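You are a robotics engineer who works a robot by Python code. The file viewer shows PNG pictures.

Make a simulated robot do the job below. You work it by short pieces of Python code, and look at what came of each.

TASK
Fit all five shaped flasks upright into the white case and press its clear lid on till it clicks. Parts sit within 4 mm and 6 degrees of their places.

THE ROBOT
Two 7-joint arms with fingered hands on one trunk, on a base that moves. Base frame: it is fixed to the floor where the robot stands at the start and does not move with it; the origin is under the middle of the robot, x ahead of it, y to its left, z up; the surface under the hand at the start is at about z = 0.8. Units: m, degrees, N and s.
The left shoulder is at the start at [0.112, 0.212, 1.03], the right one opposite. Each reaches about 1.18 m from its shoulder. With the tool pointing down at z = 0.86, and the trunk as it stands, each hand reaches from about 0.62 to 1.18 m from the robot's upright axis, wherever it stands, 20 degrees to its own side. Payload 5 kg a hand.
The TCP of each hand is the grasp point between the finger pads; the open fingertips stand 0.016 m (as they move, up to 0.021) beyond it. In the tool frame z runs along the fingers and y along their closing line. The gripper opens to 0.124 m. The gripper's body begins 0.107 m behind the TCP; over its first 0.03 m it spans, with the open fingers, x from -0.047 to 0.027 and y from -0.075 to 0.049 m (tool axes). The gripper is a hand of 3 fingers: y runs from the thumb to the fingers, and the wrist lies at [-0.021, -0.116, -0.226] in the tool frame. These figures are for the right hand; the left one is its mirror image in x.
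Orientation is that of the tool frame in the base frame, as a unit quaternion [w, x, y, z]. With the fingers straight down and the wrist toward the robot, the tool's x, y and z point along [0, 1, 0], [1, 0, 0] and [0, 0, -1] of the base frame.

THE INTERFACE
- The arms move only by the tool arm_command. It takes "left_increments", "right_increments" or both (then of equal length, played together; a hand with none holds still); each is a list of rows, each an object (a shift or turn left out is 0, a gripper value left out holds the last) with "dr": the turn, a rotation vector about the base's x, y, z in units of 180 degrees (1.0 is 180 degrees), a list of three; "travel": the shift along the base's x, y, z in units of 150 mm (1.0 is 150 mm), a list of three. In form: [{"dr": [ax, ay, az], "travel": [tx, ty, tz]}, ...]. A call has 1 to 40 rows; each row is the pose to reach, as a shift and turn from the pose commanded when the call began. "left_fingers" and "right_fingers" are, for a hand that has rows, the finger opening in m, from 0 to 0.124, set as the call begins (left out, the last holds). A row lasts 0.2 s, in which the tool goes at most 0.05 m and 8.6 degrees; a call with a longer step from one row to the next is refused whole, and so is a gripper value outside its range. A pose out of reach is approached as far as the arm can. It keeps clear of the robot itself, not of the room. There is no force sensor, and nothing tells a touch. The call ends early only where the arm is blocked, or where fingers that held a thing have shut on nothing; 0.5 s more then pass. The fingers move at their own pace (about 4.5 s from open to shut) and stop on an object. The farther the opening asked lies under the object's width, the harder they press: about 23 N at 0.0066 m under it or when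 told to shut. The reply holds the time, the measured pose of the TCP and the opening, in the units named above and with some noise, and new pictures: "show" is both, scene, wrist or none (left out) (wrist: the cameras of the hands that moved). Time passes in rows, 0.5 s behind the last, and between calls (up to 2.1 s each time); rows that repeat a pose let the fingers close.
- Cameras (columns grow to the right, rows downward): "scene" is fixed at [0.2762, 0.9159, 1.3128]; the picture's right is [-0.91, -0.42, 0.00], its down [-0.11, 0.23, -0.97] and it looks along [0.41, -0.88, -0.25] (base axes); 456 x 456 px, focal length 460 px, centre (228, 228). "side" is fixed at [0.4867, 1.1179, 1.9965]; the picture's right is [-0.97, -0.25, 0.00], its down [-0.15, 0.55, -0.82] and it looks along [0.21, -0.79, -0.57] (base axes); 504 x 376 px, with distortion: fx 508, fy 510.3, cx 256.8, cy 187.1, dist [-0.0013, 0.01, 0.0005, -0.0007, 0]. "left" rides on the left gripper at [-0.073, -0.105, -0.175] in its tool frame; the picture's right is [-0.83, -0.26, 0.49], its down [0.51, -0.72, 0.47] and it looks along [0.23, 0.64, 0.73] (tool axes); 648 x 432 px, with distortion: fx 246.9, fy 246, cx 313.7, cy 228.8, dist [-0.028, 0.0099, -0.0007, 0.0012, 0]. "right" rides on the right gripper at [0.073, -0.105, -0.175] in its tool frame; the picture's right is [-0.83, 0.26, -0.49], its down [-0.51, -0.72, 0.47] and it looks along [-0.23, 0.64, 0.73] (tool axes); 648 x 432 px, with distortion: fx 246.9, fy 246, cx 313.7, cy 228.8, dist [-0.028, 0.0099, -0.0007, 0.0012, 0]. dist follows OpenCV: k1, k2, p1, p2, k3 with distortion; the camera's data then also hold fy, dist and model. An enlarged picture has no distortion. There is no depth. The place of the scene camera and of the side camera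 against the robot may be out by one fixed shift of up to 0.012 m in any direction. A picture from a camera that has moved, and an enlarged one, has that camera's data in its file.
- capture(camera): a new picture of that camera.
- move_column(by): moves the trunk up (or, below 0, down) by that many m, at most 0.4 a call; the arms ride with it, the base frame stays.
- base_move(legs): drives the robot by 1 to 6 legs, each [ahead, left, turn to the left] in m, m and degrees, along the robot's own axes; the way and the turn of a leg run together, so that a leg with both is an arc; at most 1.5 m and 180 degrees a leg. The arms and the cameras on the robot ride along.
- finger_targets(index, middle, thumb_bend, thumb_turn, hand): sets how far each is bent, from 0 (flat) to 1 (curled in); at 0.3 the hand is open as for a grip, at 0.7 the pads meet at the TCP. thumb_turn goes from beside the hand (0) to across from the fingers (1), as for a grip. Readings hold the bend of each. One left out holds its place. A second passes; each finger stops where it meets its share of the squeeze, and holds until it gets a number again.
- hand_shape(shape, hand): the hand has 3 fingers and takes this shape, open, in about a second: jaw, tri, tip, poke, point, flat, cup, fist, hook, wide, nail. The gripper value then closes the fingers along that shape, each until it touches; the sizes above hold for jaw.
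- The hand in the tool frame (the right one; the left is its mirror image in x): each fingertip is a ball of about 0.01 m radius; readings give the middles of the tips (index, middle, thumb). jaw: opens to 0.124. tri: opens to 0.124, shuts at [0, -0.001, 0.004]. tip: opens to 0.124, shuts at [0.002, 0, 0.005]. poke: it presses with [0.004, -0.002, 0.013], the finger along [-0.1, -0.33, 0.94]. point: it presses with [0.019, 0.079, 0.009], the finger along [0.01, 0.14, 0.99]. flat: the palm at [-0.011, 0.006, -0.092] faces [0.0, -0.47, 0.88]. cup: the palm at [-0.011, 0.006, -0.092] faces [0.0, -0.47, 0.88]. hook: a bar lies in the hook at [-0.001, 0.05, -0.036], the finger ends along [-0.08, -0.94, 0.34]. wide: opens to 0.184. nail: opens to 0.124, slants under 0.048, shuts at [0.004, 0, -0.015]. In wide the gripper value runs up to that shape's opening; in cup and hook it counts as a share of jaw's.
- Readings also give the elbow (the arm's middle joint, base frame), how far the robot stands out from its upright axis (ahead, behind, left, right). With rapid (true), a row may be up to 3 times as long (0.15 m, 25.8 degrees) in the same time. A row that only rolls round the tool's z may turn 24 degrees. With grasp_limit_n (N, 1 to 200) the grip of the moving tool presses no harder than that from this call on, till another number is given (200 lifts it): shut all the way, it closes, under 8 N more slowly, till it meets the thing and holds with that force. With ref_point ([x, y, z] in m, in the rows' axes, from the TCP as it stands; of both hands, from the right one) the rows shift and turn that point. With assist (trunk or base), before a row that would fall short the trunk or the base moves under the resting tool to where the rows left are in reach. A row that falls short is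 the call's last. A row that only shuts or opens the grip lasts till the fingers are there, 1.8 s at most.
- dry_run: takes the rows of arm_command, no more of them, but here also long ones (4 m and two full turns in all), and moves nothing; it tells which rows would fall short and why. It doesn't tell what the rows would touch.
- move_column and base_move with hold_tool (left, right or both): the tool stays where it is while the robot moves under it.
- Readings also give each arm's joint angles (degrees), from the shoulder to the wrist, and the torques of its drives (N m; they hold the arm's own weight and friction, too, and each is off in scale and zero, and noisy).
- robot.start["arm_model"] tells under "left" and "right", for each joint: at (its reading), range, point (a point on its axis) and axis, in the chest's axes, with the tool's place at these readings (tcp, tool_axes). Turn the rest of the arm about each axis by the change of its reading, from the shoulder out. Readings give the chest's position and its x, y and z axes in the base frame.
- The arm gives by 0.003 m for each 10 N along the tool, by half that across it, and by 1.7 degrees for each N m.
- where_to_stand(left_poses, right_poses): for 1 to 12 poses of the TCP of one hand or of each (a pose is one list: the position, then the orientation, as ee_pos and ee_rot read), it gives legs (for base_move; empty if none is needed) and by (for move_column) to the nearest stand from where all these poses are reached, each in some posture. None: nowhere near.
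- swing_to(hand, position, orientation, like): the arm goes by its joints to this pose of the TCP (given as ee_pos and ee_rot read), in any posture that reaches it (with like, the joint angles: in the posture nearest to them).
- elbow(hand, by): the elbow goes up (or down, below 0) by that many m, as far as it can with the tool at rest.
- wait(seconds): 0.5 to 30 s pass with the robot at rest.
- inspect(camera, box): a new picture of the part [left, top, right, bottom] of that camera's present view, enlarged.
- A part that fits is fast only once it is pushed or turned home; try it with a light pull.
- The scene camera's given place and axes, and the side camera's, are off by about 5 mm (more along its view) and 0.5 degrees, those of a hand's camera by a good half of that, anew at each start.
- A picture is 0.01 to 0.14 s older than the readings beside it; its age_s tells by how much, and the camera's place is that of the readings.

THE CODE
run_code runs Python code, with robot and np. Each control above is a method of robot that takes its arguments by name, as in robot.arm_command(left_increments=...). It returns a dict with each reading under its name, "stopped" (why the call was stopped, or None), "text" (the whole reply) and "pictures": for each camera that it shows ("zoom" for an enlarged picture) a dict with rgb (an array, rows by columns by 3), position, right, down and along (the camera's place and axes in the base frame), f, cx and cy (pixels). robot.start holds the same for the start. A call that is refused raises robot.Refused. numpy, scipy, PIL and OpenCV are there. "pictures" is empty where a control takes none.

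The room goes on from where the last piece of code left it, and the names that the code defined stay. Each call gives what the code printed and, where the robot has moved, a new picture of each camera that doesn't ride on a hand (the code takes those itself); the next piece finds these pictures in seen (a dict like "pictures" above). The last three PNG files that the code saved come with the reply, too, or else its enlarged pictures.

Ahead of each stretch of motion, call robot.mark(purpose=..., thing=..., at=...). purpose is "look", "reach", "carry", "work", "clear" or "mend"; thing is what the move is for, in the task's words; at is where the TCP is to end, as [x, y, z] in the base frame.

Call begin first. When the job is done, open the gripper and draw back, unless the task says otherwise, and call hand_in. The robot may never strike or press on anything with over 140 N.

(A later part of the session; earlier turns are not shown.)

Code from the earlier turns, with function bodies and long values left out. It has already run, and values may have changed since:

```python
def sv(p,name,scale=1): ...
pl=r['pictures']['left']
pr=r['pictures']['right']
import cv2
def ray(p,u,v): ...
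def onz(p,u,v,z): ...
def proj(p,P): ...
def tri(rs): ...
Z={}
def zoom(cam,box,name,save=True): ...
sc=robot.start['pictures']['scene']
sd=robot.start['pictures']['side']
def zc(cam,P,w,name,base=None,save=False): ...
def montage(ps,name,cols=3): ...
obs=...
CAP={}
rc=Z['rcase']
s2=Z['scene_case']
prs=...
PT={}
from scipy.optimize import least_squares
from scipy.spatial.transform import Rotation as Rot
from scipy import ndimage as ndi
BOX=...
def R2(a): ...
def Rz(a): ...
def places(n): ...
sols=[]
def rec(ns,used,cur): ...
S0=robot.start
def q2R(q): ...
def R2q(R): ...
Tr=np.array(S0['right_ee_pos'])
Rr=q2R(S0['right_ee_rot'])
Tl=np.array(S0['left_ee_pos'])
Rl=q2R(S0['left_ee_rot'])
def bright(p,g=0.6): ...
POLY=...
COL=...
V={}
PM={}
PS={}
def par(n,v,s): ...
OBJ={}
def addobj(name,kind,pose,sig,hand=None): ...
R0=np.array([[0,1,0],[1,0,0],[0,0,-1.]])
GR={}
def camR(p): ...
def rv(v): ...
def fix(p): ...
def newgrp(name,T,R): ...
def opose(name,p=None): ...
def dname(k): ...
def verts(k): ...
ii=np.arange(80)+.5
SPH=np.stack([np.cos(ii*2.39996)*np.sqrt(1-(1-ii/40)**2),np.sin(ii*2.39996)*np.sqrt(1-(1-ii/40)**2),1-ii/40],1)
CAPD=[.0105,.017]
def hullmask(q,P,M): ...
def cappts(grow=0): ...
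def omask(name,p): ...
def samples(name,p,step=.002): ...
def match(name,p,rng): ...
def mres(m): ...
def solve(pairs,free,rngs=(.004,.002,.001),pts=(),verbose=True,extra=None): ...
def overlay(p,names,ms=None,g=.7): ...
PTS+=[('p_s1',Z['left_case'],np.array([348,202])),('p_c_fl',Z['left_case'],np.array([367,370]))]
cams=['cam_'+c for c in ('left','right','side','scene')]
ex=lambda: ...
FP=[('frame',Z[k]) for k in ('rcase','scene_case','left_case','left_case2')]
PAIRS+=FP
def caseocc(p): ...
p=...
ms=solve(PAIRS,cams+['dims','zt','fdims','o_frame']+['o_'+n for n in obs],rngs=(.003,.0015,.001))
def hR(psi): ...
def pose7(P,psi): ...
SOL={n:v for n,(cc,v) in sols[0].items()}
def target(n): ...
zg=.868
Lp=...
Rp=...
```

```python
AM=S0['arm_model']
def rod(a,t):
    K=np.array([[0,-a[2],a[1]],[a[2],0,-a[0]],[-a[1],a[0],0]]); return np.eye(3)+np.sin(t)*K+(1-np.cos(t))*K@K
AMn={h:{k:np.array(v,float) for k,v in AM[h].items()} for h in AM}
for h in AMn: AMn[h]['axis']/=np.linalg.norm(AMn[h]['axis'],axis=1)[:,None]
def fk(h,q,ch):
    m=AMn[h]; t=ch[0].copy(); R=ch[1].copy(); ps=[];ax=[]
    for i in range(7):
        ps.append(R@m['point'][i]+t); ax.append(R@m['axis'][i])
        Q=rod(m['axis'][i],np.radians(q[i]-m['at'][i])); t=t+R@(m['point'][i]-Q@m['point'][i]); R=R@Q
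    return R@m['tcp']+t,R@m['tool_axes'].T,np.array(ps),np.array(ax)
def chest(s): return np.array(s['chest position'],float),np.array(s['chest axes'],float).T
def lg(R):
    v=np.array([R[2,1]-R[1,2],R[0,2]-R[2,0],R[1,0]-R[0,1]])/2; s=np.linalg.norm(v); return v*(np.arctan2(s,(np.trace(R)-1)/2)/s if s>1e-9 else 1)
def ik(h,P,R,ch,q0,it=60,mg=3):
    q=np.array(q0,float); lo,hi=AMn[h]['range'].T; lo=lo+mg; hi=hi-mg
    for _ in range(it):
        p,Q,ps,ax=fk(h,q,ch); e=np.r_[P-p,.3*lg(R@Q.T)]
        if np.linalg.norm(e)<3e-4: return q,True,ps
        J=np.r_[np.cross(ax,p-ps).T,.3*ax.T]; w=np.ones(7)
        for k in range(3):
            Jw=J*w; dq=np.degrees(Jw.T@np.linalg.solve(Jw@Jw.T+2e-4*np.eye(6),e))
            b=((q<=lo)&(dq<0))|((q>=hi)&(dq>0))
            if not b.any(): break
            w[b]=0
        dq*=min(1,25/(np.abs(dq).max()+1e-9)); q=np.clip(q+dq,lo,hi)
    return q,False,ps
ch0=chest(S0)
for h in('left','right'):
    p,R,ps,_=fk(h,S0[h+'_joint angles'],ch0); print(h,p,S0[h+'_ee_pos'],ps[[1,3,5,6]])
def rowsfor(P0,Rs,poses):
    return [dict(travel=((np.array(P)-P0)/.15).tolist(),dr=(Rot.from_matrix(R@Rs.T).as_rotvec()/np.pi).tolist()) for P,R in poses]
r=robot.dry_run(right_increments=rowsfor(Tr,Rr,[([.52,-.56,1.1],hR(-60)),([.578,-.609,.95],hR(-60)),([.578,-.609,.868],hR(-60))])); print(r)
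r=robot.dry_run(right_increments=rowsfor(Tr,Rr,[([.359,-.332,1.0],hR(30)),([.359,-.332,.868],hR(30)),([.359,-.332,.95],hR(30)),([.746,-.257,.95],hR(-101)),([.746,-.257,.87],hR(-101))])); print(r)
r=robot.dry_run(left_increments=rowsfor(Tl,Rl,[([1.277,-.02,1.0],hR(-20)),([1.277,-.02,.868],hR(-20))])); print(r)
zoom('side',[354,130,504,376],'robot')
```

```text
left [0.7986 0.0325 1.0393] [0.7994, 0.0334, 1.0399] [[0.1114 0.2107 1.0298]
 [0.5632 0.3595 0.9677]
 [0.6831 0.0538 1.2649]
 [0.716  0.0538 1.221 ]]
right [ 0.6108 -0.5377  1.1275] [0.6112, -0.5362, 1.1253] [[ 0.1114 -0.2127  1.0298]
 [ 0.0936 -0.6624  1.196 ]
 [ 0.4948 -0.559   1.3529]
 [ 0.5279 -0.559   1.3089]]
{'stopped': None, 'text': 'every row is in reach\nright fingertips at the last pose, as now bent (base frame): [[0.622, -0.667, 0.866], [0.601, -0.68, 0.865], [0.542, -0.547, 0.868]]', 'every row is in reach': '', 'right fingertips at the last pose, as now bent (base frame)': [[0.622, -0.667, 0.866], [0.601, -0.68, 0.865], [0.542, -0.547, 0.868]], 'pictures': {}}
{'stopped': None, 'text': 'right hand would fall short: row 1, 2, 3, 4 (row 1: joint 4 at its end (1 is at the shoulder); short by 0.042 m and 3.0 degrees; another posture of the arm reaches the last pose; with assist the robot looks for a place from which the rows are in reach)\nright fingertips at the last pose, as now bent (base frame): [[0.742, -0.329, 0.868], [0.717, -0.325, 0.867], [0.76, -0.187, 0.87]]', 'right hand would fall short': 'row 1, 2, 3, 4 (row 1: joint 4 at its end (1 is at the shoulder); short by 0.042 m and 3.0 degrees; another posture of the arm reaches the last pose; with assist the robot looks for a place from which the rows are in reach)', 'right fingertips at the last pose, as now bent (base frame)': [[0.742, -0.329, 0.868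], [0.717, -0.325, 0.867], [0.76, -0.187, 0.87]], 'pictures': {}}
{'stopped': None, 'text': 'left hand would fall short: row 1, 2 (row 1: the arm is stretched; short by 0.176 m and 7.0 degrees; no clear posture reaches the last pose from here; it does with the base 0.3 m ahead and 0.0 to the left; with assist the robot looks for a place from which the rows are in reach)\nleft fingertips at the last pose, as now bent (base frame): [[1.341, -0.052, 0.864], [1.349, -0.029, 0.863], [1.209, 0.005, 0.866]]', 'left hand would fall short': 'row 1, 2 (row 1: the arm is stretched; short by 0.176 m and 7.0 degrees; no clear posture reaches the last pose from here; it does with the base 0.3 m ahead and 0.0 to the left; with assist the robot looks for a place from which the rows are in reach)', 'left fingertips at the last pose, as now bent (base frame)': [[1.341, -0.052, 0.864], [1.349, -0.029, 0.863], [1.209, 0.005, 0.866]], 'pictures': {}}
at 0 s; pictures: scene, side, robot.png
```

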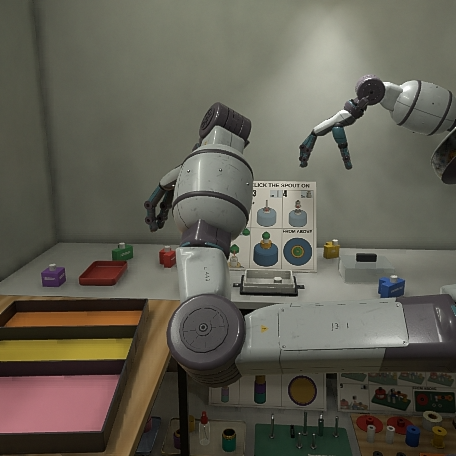

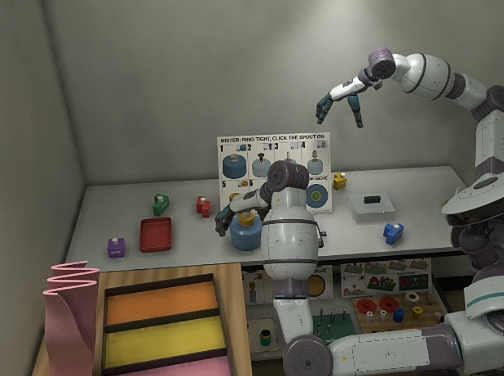

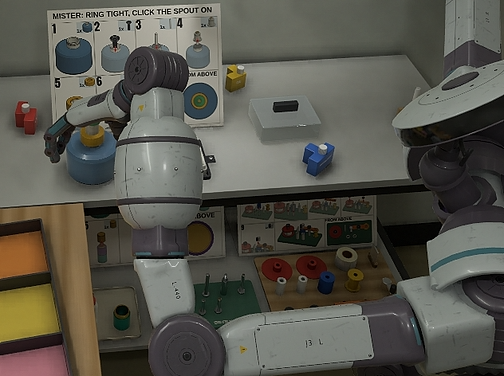

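```python
import time
def chs(x,y,hd,up):
    pit=39*(1-up/.45); Rb=Rz(hd)
    return np.array([x,y,0])+Rb@[.096*(1-up/.6),0,1.042+up],Rb@rv([0,pit,0])
seeds=[[57,109,7,106,105,-73,18],[90,50,-20,90,70,-80,30],[60,70,-30,110,90,-60,0],[110,60,-50,70,90,-70,20]]
def feas(h,P,ch,psis):
    out='';q=None
    for ps_ in psis:
        ok=False
        for s in ([q] if q is not None else [])+seeds[:2]:
            qq,ok,ps=ik(h,np.array(P),hR(ps_),ch,s,it=25,mg=5)
            if ok: break
        if ok: q=qq
        out+=(str(int(np.clip((ps[3][2]-.8)*10,0,9))) if ok else '.')
    return out
psis=list(range(-160,101,20)); print(psis)
t0=time.time()
for st in [(0,0,0,0),(0,0,0,.25),(.3,.15,-30,0),(.3,.15,-30,.2),(.32,.12,-15,.2)]:
    print(st); ch=chs(*st)
    for n,P in [(k,[*V['o_'+k][:2],.868]) for k in SOL]+[('lid',[.455,-.475,.87]),('case',[.70,-.26,.9])]:
        print('  %7s L %s  R %s'%(n,feas('left',P,ch,psis),feas('right',P,ch,psis)))
    if time.time()-t0>50: break
print(time.time()-t0)
```

```text
[-160, -140, -120, -100, -80, -60, -40, -20, 0, 20, 40, 60, 80, 100]
(0, 0, 0, 0)
   purple L ..............  R ..............
    green L ..............  R ..............
      red L ..............  R ....2111111...
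   yellow L ..............  R 55555555433221
     blue L 00000012......  R ..............
      lid L ..1111........  R ..4......43322
     case L 1111122222334.  R ...44443333333
(0, 0, 0, 0.25)
   purple L ..............  R ..............
    green L ..............  R ..............
      red L ..............  R ......333.....
   yellow L ..............  R .4444444444444
     blue L 221111100.....  R ............44
      lid L ..22211.......  R ...44455557777
     case L 3322222222344.  R ...44455555554
(0.3, 0.15, -30, 0)
   purple L .2211222222233  R .......1112...
    green L ...111111122..  R ....2111112...
      red L 1111111112333.  R .3344444333222
   yellow L ..22..........  R 44444333321112
     blue L 00013.........  R ..............
      lid L 11122.........  R ........333222
     case L 00000023344...  R ...4.....33333
(0.3, 0.15, -30, 0.2)
   purple L ..322222222233  R ........3.....
    green L ....2222223...  R .....32223....
      red L .222221111333.  R .3444444443333
   yellow L ...2..........  R 55555443444555
     blue L 211111........  R ...........444
      lid L 211111........  R .44....4444444
     case L 1111111344....  R ...44...555554
(0.32, 0.12, -15, 0.2)
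   purple L ...2222222222.  R .....2222223..
    green L ....322223....  R ...333333333..
      red L .3222222222...  R .4444444454443
   yellow L ..............  R .4455556666666
     blue L .111..........  R ..............
      lid L ..............  R ........444444
     case L 1111110244....  R ...........333
5.372205495834351
at 0 s; pictures: none, as the robot has not moved
```

```python
psis=list(range(-160,121,10)); print('          '+''.join('|' if p%50==0 else ' ' for p in psis),'(-150,-100,-50,0,50,100)')
t0=time.time()
for st in [(.27,.3,-40,0),(.27,.3,-40,.12),(.27,.3,-50,.12),(.25,.33,-30,.12),(.28,.25,-45,.15)]:
    print(st); ch=chs(*st)
    for n,P,h in [(k,[*V['o_'+k][:2],z],'left' if k in('purple','green','red') else 'right') for k in SOL for z in (.868,1.0)]+[('lid',[.455,-.475,.87],'right'),('case',[.68,-.25,.87],'left'),('case',[.68,-.25,.97],'left'),('case',[.73,-.26,.87],'right'),('case',[.73,-.26,.97],'right')]:
        print('%7s %s %s'%(n,h[0],feas(h,P,ch,psis)))
print(time.time()-t0)
f=fix(sd); g=fix(sc); l=fix(pl)
print('tray corner top',tri([ray(f,533/2.5,685/2.5),ray(g,298/2,598/2),ray(l,714/2,515/2)]))
print('wood corner',onz(l,868/2,531/2,.805),onz(l,520/2,863/2,.805),onz(g,230/2,911/2,.805))
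print('pink thing', [onz(f,60,280,z) for z in(1.0,1.2,1.4)], tri([ray(f,245/2.5,700/2.5),ray(l,10,200)]))
print('table corners',onz(l,556/2,310/2,.805),onz(l,766/2,90/2,.805))
```

```text
|    |    |    |    |    |   (-150,-100,-50,0,50,100)
(0.27, 0.3, -40, 0)
 purple l ....211111111111111122222....
 purple l .....3222211111122223333.....
  green l ........2211111122...........
  green l ..........2222223............
    red l ...2111111111111111222.......
    red l ....22222222222222333........
 yellow r 44444444443333333333333333...
 yellow r 444444444443333333333333.....
   blue r 55.............4333332222222.
   blue r 55555.......33332222222223444
    lid r 55555444444333332333333333344
   case l 0000000000001223333344.......
   case l 1111111111122333444444.......
   case r ..444444444433333333333332222
   case r ....4444444443333333333333333
(0.27, 0.3, -40, 0.12)
 purple l .....2222211111111112222.....
 purple l .....3322222222222223333.....
  green l .........32222222............
  green l ..........3333333............
    red l ....22222211111222222........
    red l ....33222222222223333........
 yellow r 44444444444444444433333333333
 yellow r 55555555555444444444444444...
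   blue r ..5...........666666666666666
   blue r 666...........555444443333334
    lid r 55555555444444444444444444444
   case l 1111110000001223333445.......
   case l 11111111111123344444556......
   case r ..555555555555555544444443333
   case r .6666666666666655555444444444
(0.27, 0.3, -50, 0.12)
 purple l ....3344444555555554444333...
 purple l ....4444455566665555554444...
  green l .......322222222222..........
  green l .......333222223333..........
    red l ..222211111111111112233......
    red l ..332222222222222233444......
 yellow r 3333333333333333333333333....
 yellow r 444444444444444444433333.....
   blue r ..555........5666666666666666
   blue r 66666........4443322222222334
    lid r 55555555555555544444444444444
   case l 1110000000001223334455.......
   case l 11111111111223344445566......
   case r .5555555555555555544443333333
   case r 66666666666666666554444444444
(0.25, 0.33, -30, 0.12)
 purple l ........2222222222222........
 purple l ........3332222233333........
  green l .............................
  green l .............................
    red l ........222222222............
    red l ........333333333............
 yellow r 4444444444444444444433333333.
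 yellow r 5555555555544444444444444....
   blue r .44..........6666666666666666
   blue r 555..........5554444444333344
    lid r 44444432221111122222334444444
   case l 111111111111112233333........
   case l 222222222222223344444........
   case r ..555555555554444444444444444
   case r .6666666655555555544444444444
(0.28, 0.25, -45, 0.15)
 purple l ....34444455555555554443333..
 purple l ...33322222222222222334444...
  green l .......2222222222222.........
  green l .......33322222333333........
    red l .32222211111111111122333.....
    red l .33322222222222223334444.....
 yellow r 44444444444444444443333333333
 yellow r 55555555554444444444444444445
   blue r ................4444333333322
   blue r ................4444433333333
    lid r .5555555555555666666666665555
   case l 11111000000012233344.........
   case l 11111111111223344445666......
   case r ..666666666665555554444444444
   case r .6666677777666666655544444444
8.132432699203491
tray corner top (array([0.914 , 0.0218, 0.8395]), [0.002188470272129667, 0.0019206739795392866, 0.0014428368322861563])
wood corner [ 0.8553 -0.0803  0.805 ] [0.7322 0.2964 0.805 ] [0.676  0.4611 0.805 ]
pink thing [array([1.249 , 0.3002, 1.    ]), array([1.0968, 0.4622, 1.2   ]), array([0.9446, 0.6243, 1.4   ])] (array([1.0541, 0.4005, 1.1783]), [0.022294603773137817, 0.022294603773137613])
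table corners [1.405 0.119 0.805] [ 1.5901 -0.3491  0.805 ]
at 0 s; pictures: none, as the robot has not moved
```

```python
a=zoom('side',[0,250,168,376],'a',False); b=zoom('left',[0,150,150,250],'b',False); c=zoom('scene',[0,200,256,456],'c',False); d=zoom('left',[270,250,540,432],'d',False); e=zoom('right',[0,0,300,200],'e',False)
montage([bright(x) for x in (a,b,c,d,e)],'m1.png')
for z in (.9,1.,1.1,1.2,1.3,1.4,1.5,1.6,1.7):
    P=onz(f,98,271,z); print(z,P,proj(sc,P),proj(pl,P),proj(pl,[P[0],P[1],.85]))
```

```text
0.9 [1.2342 0.157  0.9   ] [[ 10.8412 276.2009]] [[255.0102 173.1557]] [[267.4014 184.9593]]
1.0 [1.1663 0.2437 1.    ] [[ -5.1982 251.2859]] [[196.4185 184.405 ]] [[244.7341 219.1646]]
1.1 [1.0985 0.3304 1.1   ] [[-25.8234 219.2476]] [[113.1534 200.549 ]] [[220.5565 255.8477]]
1.2 [1.0306 0.417  1.2   ] [[-53.3291 176.5214]] [[-18.1086 225.2825]] [[194.8107 295.1053]]
1.3 [0.9628 0.5037 1.3   ] [[-91.8473 116.6887]] [[-356.4254  276.7917]] [[167.3685 337.0907]]
1.4 [0.8949 0.5903 1.4   ] [[-149.6474   26.9044]] [[-5905.4081  1032.5691]] [[137.893  382.1786]]
1.5 [0.8271 0.677  1.5   ] [[-246.0412 -122.8299]] [[-3538346.1755   606284.3951]] [[105.5474 431.3304]]
1.6 [0.7593 0.7637 1.6   ] [[-439.0559 -422.6512]] [[4036609.3451 -819074.7391]] [[ 68.4047 486.8578]]
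1.7 [0.6914 0.8503 1.7   ] [[-1019.9224 -1324.946 ]] [[35276.3338 -7745.9469]] [[ 22.2778 553.9739]]
at 0 s; pictures: m1.png
```

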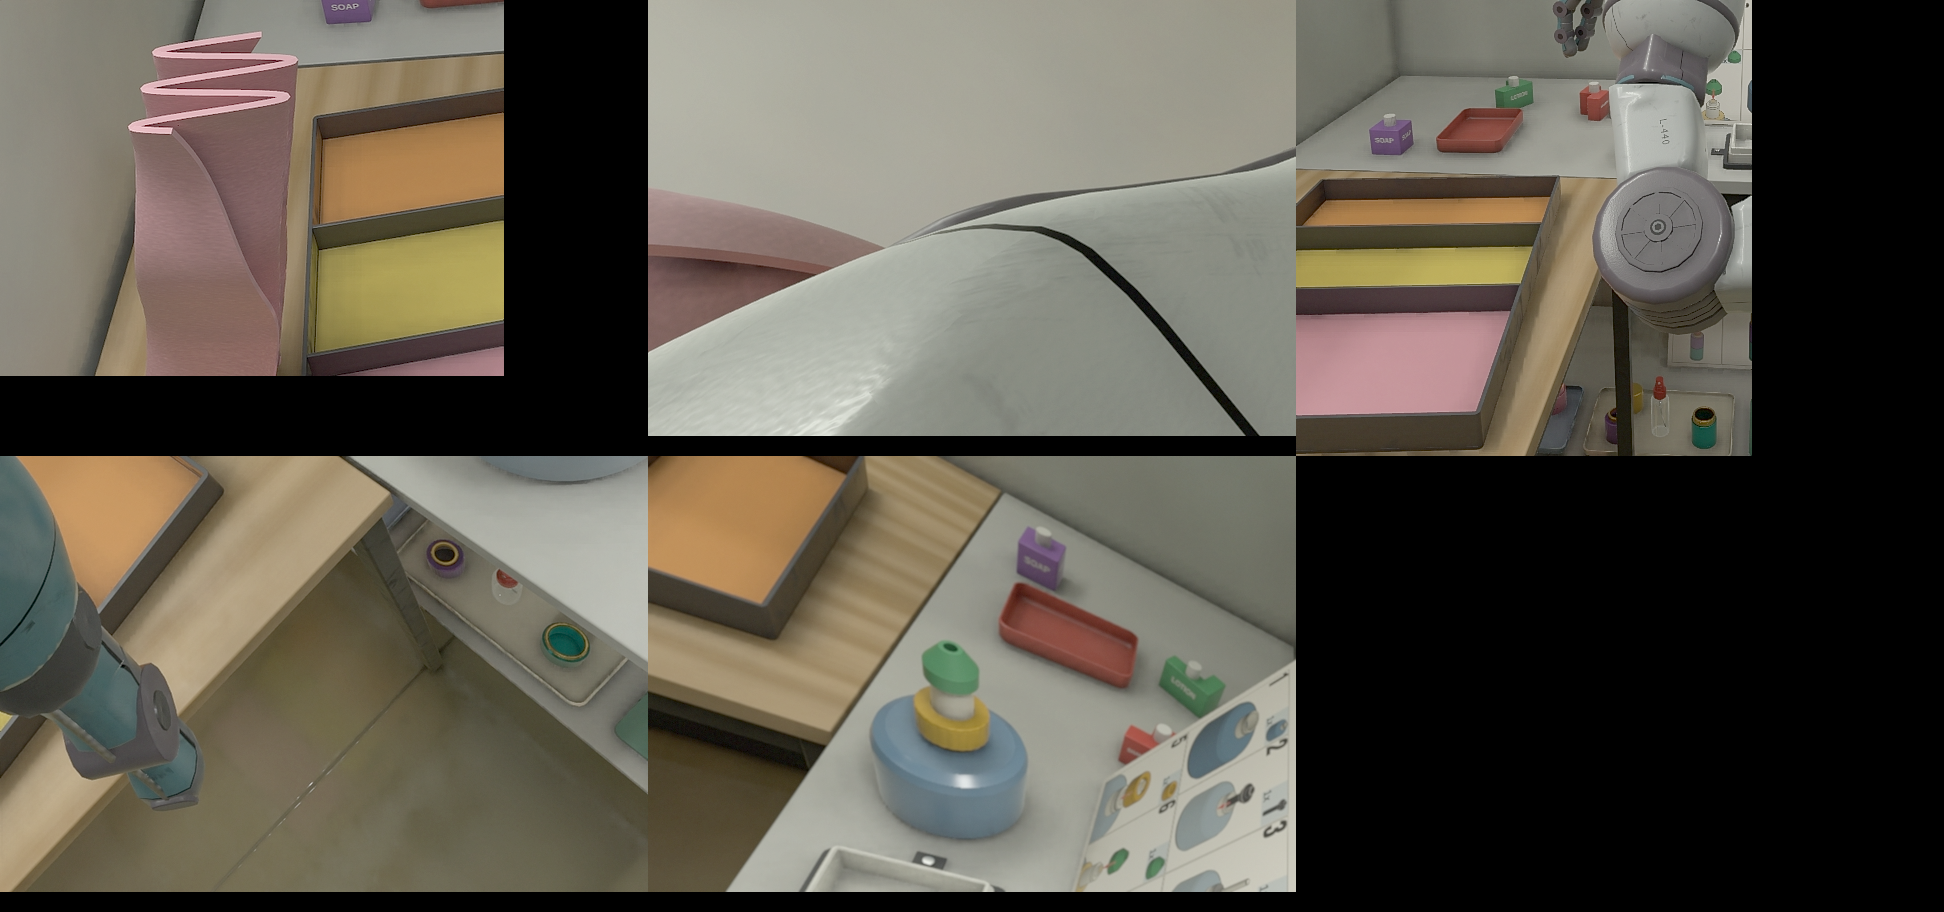

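```python
robot.mark(purpose='reach',thing='purple soap flask',at=[1.277,-0.021,0.868])
S=robot.move_column(by=0.15); print(S['text'])
ch1=chest(S)
def chs(x,y,hd,up=None):
    Rb=Rz(hd); return np.array([x,y,0])+Rb@ch1[0],Rb@ch1[1]
print('          '+''.join('|' if p%50==0 else ' ' for p in psis),'(-150,-100,-50,0,50,100)')
for st in [(.25,.22,-45),(.28,.22,-48),(.30,.22,-50)]:
    print(st); ch=chs(*st)
    for n,P,h in [(k,[*V['o_'+k][:2],z],'left' if k in('purple','green','red') else 'right') for k in SOL for z in (.868,1.0)]+[('lid',[.455,-.475,.87],'right'),('case',[.68,-.25,.87],'left'),('case',[.68,-.25,.97],'left'),('case',[.73,-.26,.87],'right'),('case',[.73,-.26,.97],'right')]:
        print('%7s %s %s'%(n,h[0],feas(h,P,ch,psis)))
```

```text
clock: 2.4
left_ee_pos: [0.7996, 0.0341, 1.1887]
left_ee_rot: [-0.001, 0.707, 0.707, -0.002]
left_finger_gap: 0.1235
left_shape: jaw
left_bend: [0.3, 0.3, 0.3, 0.97]
left_fingertips: [[-0.0091, 0.0712, 0.004], [0.0155, 0.072, 0.0052], [0.0, -0.0718, 0.0023]]
left_joint angles: [109.1, 17.8, -40.9, 96.8, 41.7, -115.1, 46.3]
left_joint torques: [67.08, -1.31, 15.63, 3.77, -1.23, 1.24, -0.19]
left_elbow: [0.5426, 0.3368, 1.104]
right_ee_pos: [0.6115, -0.5373, 1.2763]
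right_ee_rot: [-0.001, 0.708, 0.706, 0.0]
right_finger_gap: 0.124
right_shape: jaw
right_bend: [0.3, 0.3, 0.3, 0.97]
right_fingertips: [[0.0085, 0.0706, 0.0042], [-0.0165, 0.0719, 0.0049], [-0.0003, -0.0713, 0.0015]]
right_joint angles: [39.1, 108.8, 17.6, 102.9, 103.6, -74.1, 18.6]
right_joint torques: [16.22, 33.66, 14.67, -4.35, 0.08, 1.06, 0.08]
right_elbow: [0.0966, -0.661, 1.3429]
trunk travel left (down, up): [-0.369, 0.194]
robot x, y, heading: [0.0004, -0.0031, -0.1]
stands out: [0.896, 0.279, 0.425, 0.747]
chest position: [0.0667, -0.0, 1.1863]
chest axes: [[0.8522, 0.0001, -0.5233], [0.0, 1.0, 0.0002], [0.5233, -0.0001, 0.8522]]
           |    |    |    |    |    |   (-150,-100,-50,0,50,100)
(0.25, 0.22, -45)
 purple l .....334444555555554444333...
 purple l .....444555566666555554444...
  green l .......3222222222222.........
  green l .......3333222333333.........
    red l ..2222211111111111122333.....
    red l ..3322222222222222334444.....
 yellow r 44444444444444444333333333333
 yellow r 55555555554444444444444444445
   blue r .................433333222222
   blue r .................444333222233
    lid r .5555555555555666666666655555
   case l 111100000000122333446........
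   case l 11111111111123344445666......
   case r ..566666666666655554444433333
   case r .6666666666666666655544444444
(0.28, 0.22, -48)
 purple l ...3344444555555555555444333.
 purple l ...444455555666666665555444..
  green l ......2222222222222223.......
  green l ......3322222222223333.......
    red l 22222111111111111122333333...
    red l 3332222222222222233444444....
 yellow r 44444444444444444333333333333
 yellow r 55555555554444444444444444445
   blue r .................433333222222
   blue r .................443333222233
    lid r .5555555555556666666666655555
   case l 111000000000123333466........
   case l 444444555412234444556........
   case r ..666666666666665554444443333
   case r .6666666666666666655544444444
(0.3, 0.22, -50)
 purple l .3344444445556655555555444433
 purple l .44444555556666666666555554..
  green l .....222222211111222222......
  green l ....3332222222222223334......
    red l 222111111111111111223333333..
    red l 3322222222222222233444444....
 yellow r 44444444444444444333333333333
 yellow r 55555555554444444444444444445
   blue r .................433333222222
   blue r .................443333222233
    lid r .5555555555556666666666555555
   case l 44444444431012333446.........
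   case l 445555555412334444566........
   case r ..666666666666665555444443333
   case r .6666666666666666655544444444
at 2 s; pictures: scene, side
```

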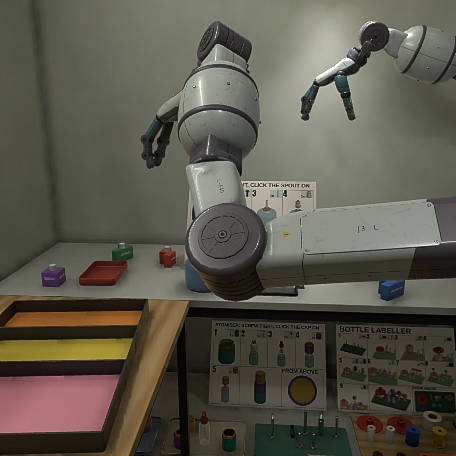

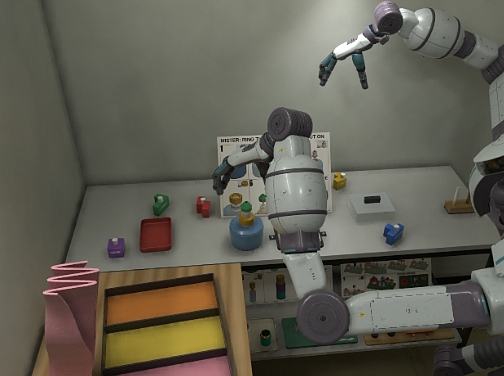

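```python
BASE={'side':sd,'scene':sc}; CUR={}; gcount=[0]; TIPS={}; MLOG=[]
def snap(h,S):
    gcount[0]+=1; g=h+str(gcount[0]); T=np.array(S[h+'_ee_pos']); R=q2R(S[h+'_ee_rot'])
    p=robot.capture(camera=h)['pictures'][h]; p['cam']=h; p['grp']=g
    MLOG.append((h,R.T@(p['position']-T),R.T@camR(p)))
    newgrp(g,T,R); TIPS[g]=np.array(S[h+'_fingertips']); BASE[h]=p; CUR[h]=g; Z[g]=p
    return p
def zpts(cam,P,pad=1.25,minw=None):
    b=BASE[cam]; q=fix(b); P=np.atleast_2d(P)
    if (((P-q['position'])@q['along'])<.05).any(): return None
    q2=dict(q); q2['dist']=None; uv=proj(q2,P); H,W=b['rgb'].shape[:2]; c=(uv.max(0)+uv.min(0))/2
    if not(0<c[0]<W and 0<c[1]<H): return None
    uv=proj(q,P); c=(uv.max(0)+uv.min(0))/2
    e=(uv.max(0)-uv.min(0))*pad; w=min(W,max(e[0],e[1]*W/H,minw or W/7)); h=w*H/W
    u=np.clip(c[0],w/2,W-w/2); v=np.clip(c[1],h/2,H-h/2)
    p=zoom(cam,[round(u-w/2),round(v-h/2),round(u+w/2),round(v+h/2)],'tmp',False); p['cam']=cam; p['grp']=b.get('grp'); return p
def zobj(cam,name,pad=1.25):
    k=OBJ[name]['kind']; B,T=verts(k); t,R=opose(name,BASE[cam]); P=np.concatenate([B,T])@V[dname(k)]
    if k in POLY: P=np.r_[P,cappts()]
    if k=='frame': P=np.r_[P,P*[.9,.9,0]+[0,0,.03]]; pad=1.08
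    return zpts(cam,P@R.T+t,pad)
par('rball',[.01,.01,.011],.001)
def ballc(g,i):
    T,R=GR[g]; v=V['g_'+g]; R=rv(v[3:])@R; return T+v[:3]+R@TIPS[g][i],R
def ballmatch(g,i,p,rng=.004,thr=.4):
    q=fix(p); C,R=ballc(g,i); d=C-q['position']; mpp=float(d@q['along'])/p['f']; d/=np.linalg.norm(d)
    a=R[:,2]-d*(d@R[:,2]); a/=np.linalg.norm(a); b=np.cross(d,a); th=np.radians(np.arange(-70,71,5)); N=np.outer(np.cos(th),a)+np.outer(np.sin(th),b)
    back=(N@R[:,1])*(1 if i<2 else -1); N=N[back<.55]
    uv=proj(q,C+V['rball'][i]*N); te=proj(q,C+V['rball'][i]*(N+.01*np.cross(d,N)))-uv; nr=np.stack([-te[:,1],te[:,0]],1); nr/=np.linalg.norm(nr,axis=1)[:,None]; nr*=np.sign((nr*(uv-proj(q,C))).sum(1))[:,None]
    F=ndi.gaussian_filter(np.array(p['rgb'],float),(1,1,0)); s=np.arange(-rng/mpp,rng/mpp,.25); P=uv[:,None]+s[None,:,None]*nr[:,None]
    at=lambda P:np.stack([ndi.map_coordinates(F[...,c],[P[...,1],P[...,0]],order=1,mode='nearest') for c in range(3)],-1)
    gq=np.linalg.norm(at(P+nr[:,None])-at(P-nr[:,None]),axis=-1); j=gq.argmax(1); ok=(j>0)&(j<len(s)-1)&(gq.max(1)>12)
    return dict(g=g,i=i,p=p,N=N[ok],m=(uv+s[j][:,None]*nr)[ok],n=nr[ok],mpp=mpp)
def ballres(m):
    C,R=ballc(m['g'],m['i']); return ((proj(fix(m['p']),C+V['rball'][m['i']]*m['N'])-m['m'])*m['n']).sum(1)
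def ballov(bs):
    p=bs[0]['p']; im=np.ascontiguousarray(bright(p,.7))
    for m in bs:
        C,R=ballc(m['g'],m['i']); M=np.zeros(im.shape[:2],np.uint8); hullmask(fix(p),C+V['rball'][m['i']]*np.r_[SPH,SPH@Rz(25),SPH@rv([30,10,0])],M)
        im[cv2.morphologyEx(M,cv2.MORPH_GRADIENT,np.ones((2,2),np.uint8))>0]=(0,255,255)
        for u in m['m']: cv2.circle(im,tuple(np.round(u).astype(int).tolist()),1,(255,0,0),-1)
    return im
snap('left',S); snap('right',S)
for m in MLOG: print(m[0],m[1],Rot.from_matrix(m[2]).as_rotvec(degrees=True))
BV=[]
for h in('left','right'):
    g=CUR[h]; C=[ballc(g,i)[0] for i in range(3)]
    BV+= [(g,[0,1],zpts(h,C[:2])),(g,[2],zpts('scene',C[2],minw=60)),(g,[0 if h=='right' else 1],zpts('scene',C[:2],minw=60))]
montage([ballov([ballmatch(g,i,p) for i in I]) for g,I,p in BV],'m1.png')
NEW=[(n,zobj(h,n)) for h,ns in (('left',['purple','green','red','frame']),('right',['purple','frame'])) for n in ns]+[('knob',zobj('right','knob',3))]
NEW=[x for x in NEW if x[1]]
montage([overlay(p,[n]) for n,p in NEW]+[BASE['left'],BASE['right']],'m2.png')
```

```text
left [-0.0745 -0.1046 -0.1733] [ -31.8673  -49.0032 -144.072 ]
right [ 0.0735 -0.1036 -0.1747] [-31.7575  48.8685 144.0253]
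at 2 s; pictures: m1.png, m2.png
```

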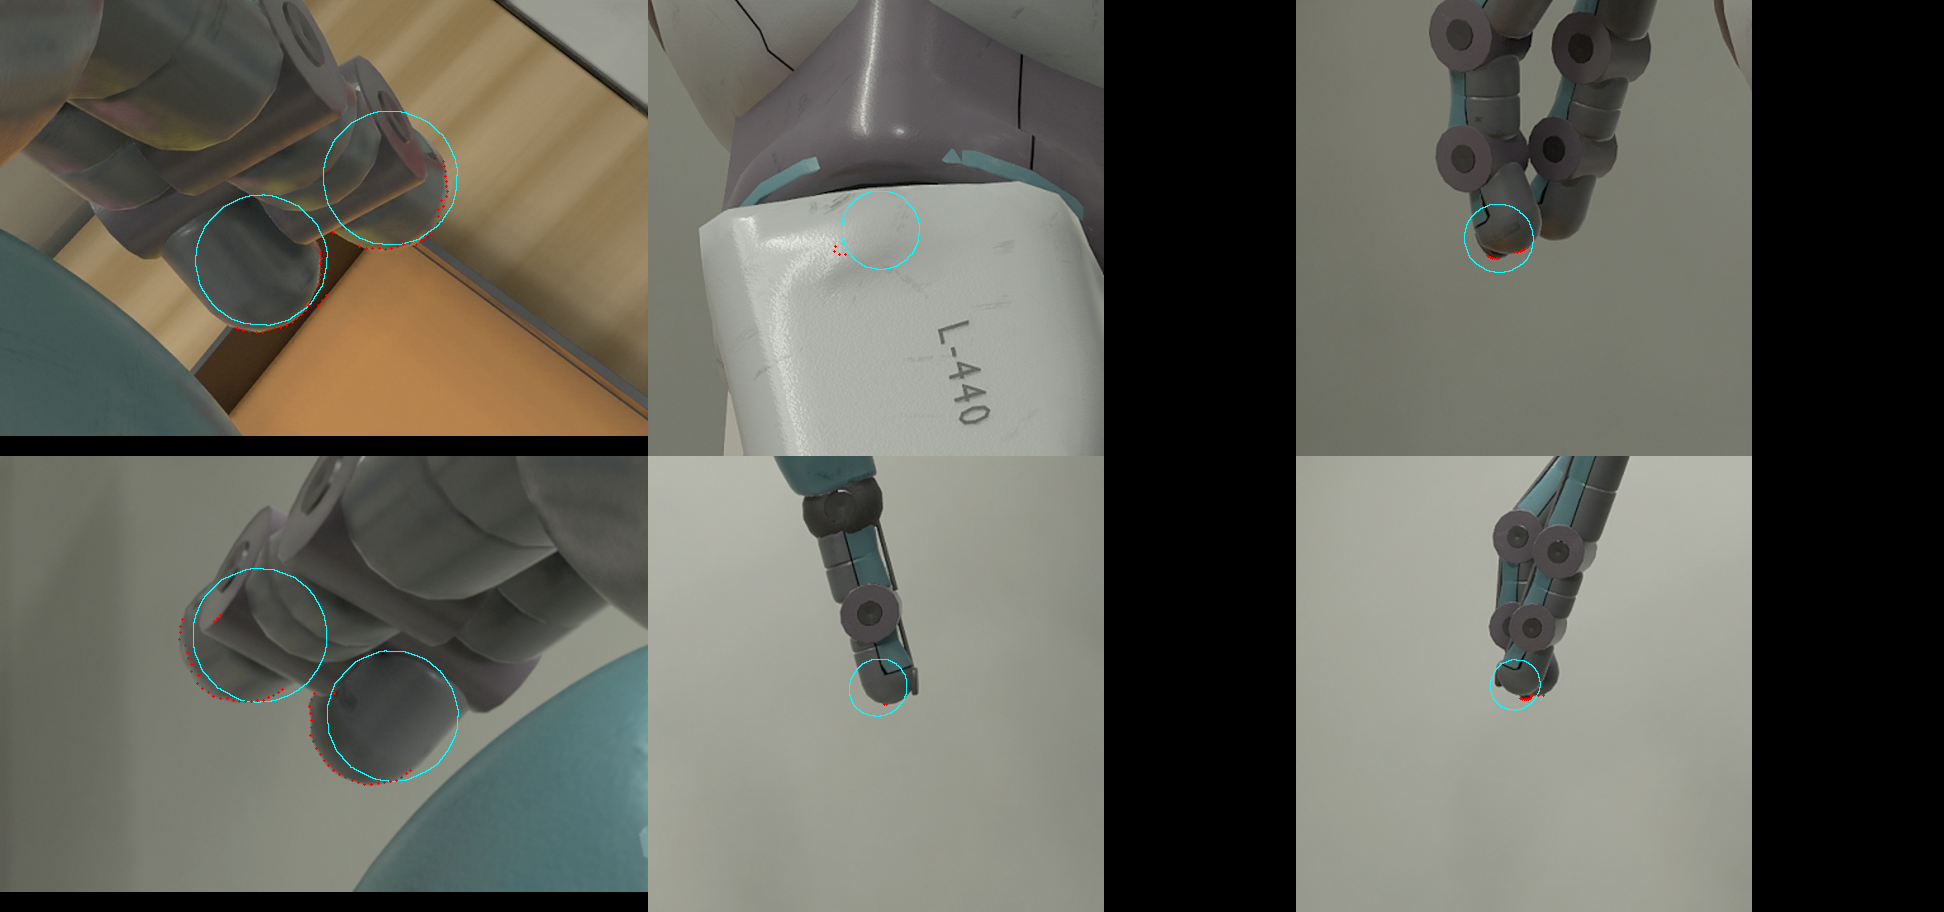

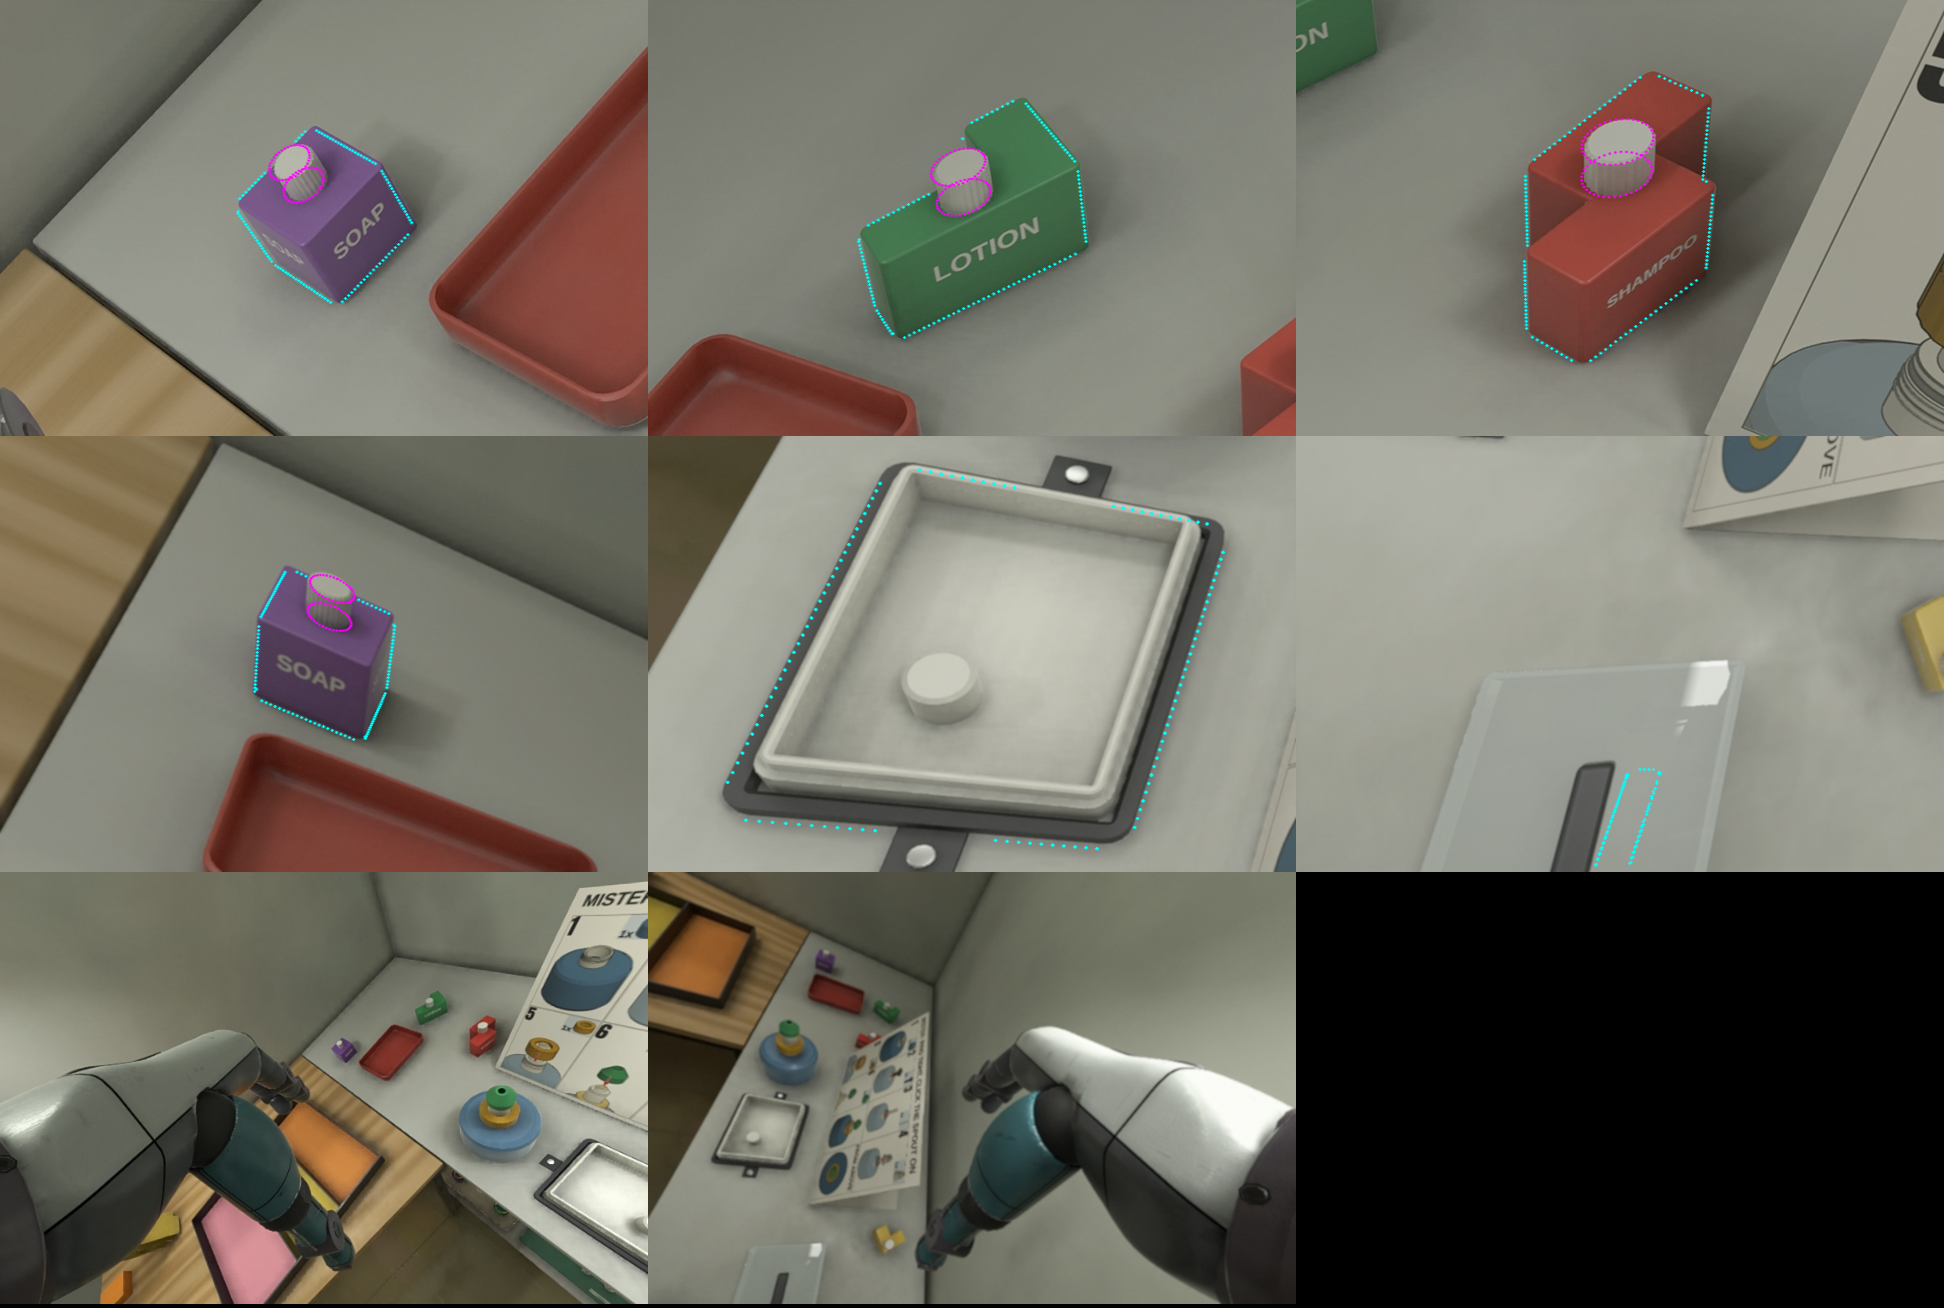

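```python
for g in GR: PS['g_'+g][:]=[.001]*3+[.15]*3
for n,p in NEW:
    if n=='frame': p['occ']=caseocc(p)
    if n!='knob': PAIRS.append((n,p))
p=zpts('left',[[.74,-.25,.81]],minw=200); p['occ']=caseocc(p); PAIRS.append(('frame',p)); Z['lcase1']=p
gs=lambda:[ 'g_'+g for g in GR]
solve(PAIRS[-6:],['g_'+CUR['left'],'g_'+CUR['right']],rngs=(.006,.003),verbose=2)
t0=time.time()
ms=solve(PAIRS,cams+gs()+['dims','zt','fdims','o_frame']+['o_'+n for n in obs],rngs=(.002,.001),verbose=2); print(time.time()-t0)
for p in (pl,BASE['left'],pr,BASE['right']): print(p['position'],p['right'],p['down'],p['along'])
for h in('left','right'):
    for s in (S0,S):
        P,R,_,_=fk(h,s[h+'_joint angles'],chest(s)); print(h,P,np.degrees(lg(R@R0.T)),s[h+'_ee_pos'],np.degrees(lg(q2R(s[h+'_ee_rot'])@R0.T)))
print(np.degrees(lg(camR(BASE['left'])@camR(pl).T)),np.degrees(lg(camR(BASE['right'])@camR(pr).T)))
montage([overlay(p,[n],ms) for n,p in PAIRS[-2:]],'m1.png',2)
```

```text
purple/left1 n76 0.12mm | green/left1 n108 0.07mm | red/left1 n138 0.12mm | purple/right2 n85 0.09mm | frame/right2 n118 0.07mm | frame/left1 n45 0.06mm
g_left1 [-0.0017  0.0003  0.001   0.0554 -0.0502  0.1276] +- [0.0004 0.0003 0.0005 0.0362 0.0528 0.0183]
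g_right2 [-0.0019 -0.0012  0.0002 -0.0232  0.0063 -0.0572] +- [0.0004 0.0007 0.0008 0.0789 0.0587 0.0113]
purple/side n81 0.10mm | purple/scene n87 0.11mm | purple/left0 n76 0.11mm | purple/right0 n76 0.14mm | green/side n135 0.11mm | green/scene n80 0.21mm | green/left0 n101 0.08mm | green/right0 n113 0.23mm | red/side n121 0.11mm | red/scene n86 0.11mm | red/left0 n119 0.08mm | yellow/side n98 0.11mm | yellow/scene n86 0.18mm | yellow/right0 n73 0.11mm | blue/side n103 0.10mm | blue/scene n82 0.08mm | frame/right0 n116 0.14mm | frame/scene n156 0.14mm | frame/left0 n42 0.04mm | frame/left0 n56 0.03mm | purple/left1 n78 0.11mm | green/left1 n105 0.10mm | red/left1 n138 0.11mm | purple/right2 n80 0.11mm | frame/right2 n118 0.11mm | frame/left1 n72 0.06mm
cam_left [-0.0014 -0.0006  0.0005  0.0207  0.1429 -0.2933] +- [0.0021 0.0022 0.0021 0.1305 0.1267 0.1444]
cam_right [-0.0014  0.0019  0.0007  0.239   0.1615  0.0327] +- [0.0024 0.0023 0.0022 0.1332 0.1324 0.1462]
cam_side [ 0.0012 -0.0078  0.0044 -0.5411  0.1102  0.1091] +- [0.0041 0.0026 0.0056 0.0479 0.1314 0.092 ]
cam_scene [ 0.0007 -0.0045 -0.0002 -0.3472  0.0373  0.2324] +- [0.0036 0.0024 0.0044 0.0281 0.1503 0.0418]
g_left0 [ 0.001  -0.0001 -0.0005 -0.0748  0.022  -0.0493] +- [0.0007 0.0007 0.0008 0.1023 0.1059 0.102 ]
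g_right0 [ 0.0007  0.0007 -0.0004 -0.0095 -0.0768  0.0306] +- [0.0008 0.0008 0.0009 0.1109 0.1072 0.1016]
g_left1 [-0.0009  0.0002  0.0006 -0.0086 -0.0137  0.0824] +- [0.0007 0.0007 0.0008 0.103  0.107  0.102 ]
g_right2 [-0.0009 -0.0007  0.0001 -0.0063 -0.0133 -0.0222] +- [0.0008 0.0008 0.0009 0.1165 0.1101 0.1015]
dims [0.026  0.001  0.0022 0.0445] +- [0.0001 0.0001 0.0003 0.0002]
zt [0.8062] +- [0.0029]
fdims [0.082  0.0688 0.0016 0.0032] +- [0.0003 0.0003 0.0004 0.0008]
o_frame [ 0.6934 -0.2619 -0.     20.4038 -0.     -0.    ] +- [0.0022 0.0022 0.     0.1596 0.001  0.001 ]
o_purple [ 1.2765 -0.0207  0.     19.4749  0.      0.    ] +- [0.0034 0.0028 0.     0.2243 0.001  0.001 ]
o_green [  1.2239  -0.2784  -0.     -98.5047   0.       0.    ] +- [0.0033 0.0028 0.     0.1904 0.001  0.001 ]
o_red [  1.0653  -0.3099   0.     -79.7739  -0.       0.    ] +- [0.0029 0.0026 0.     0.1762 0.001  0.001 ]
o_yellow [  0.5786  -0.6077   0.     -41.7045   0.      -0.    ] +- [0.0025 0.0028 0.     0.2738 0.001  0.001 ]
o_blue [   0.3601   -0.3314   -0.     -118.3099    0.       -0.    ] +- [0.0023 0.0024 0.     0.2438 0.001  0.001 ]
3.2564549446105957
[ 0.6937 -0.0408  1.2153] [-0.2592 -0.8302 -0.4936] [-0.7221  0.506  -0.4717] [ 0.6414  0.2341 -0.7306]
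[ 0.6957 -0.0402  1.3625] [-0.2633 -0.8302 -0.4912] [-0.7221  0.5073 -0.4704] [ 0.6397  0.2309 -0.7331]
[ 0.5068 -0.4636  1.3025] [ 0.2603 -0.8297  0.4937] [-0.7212 -0.5071 -0.4719] [ 0.6419 -0.2331 -0.7305]
[ 0.5084 -0.4638  1.4513] [ 0.2619 -0.8307  0.4912] [-0.7223 -0.5064 -0.4711] [ 0.6401 -0.2314 -0.7326]
left [0.7986 0.0325 1.0393] [ 0.0377  0.068  -0.0165] [0.7994, 0.0334, 1.0399] [0. 0. 0.]
left [0.7998 0.0332 1.1878] [ 0.0259  0.1676 -0.0526] [0.7996, 0.0341, 1.1887] [-0.081   0.2431  0.    ]
right [ 0.6108 -0.5377  1.1275] [-0.0098 -0.0666  0.0571] [0.6112, -0.5362, 1.1253] [ 0.      0.     -0.1621]
right [ 0.6118 -0.5367  1.2765] [ 0.0598  0.1673 -0.0109] [0.6115, -0.5373, 1.2763] [ 0.081   0.081  -0.1621]
[-0.1044  0.1842 -0.1718] [0.121  0.149  0.0194]
at 2 s; pictures: m1.png
```

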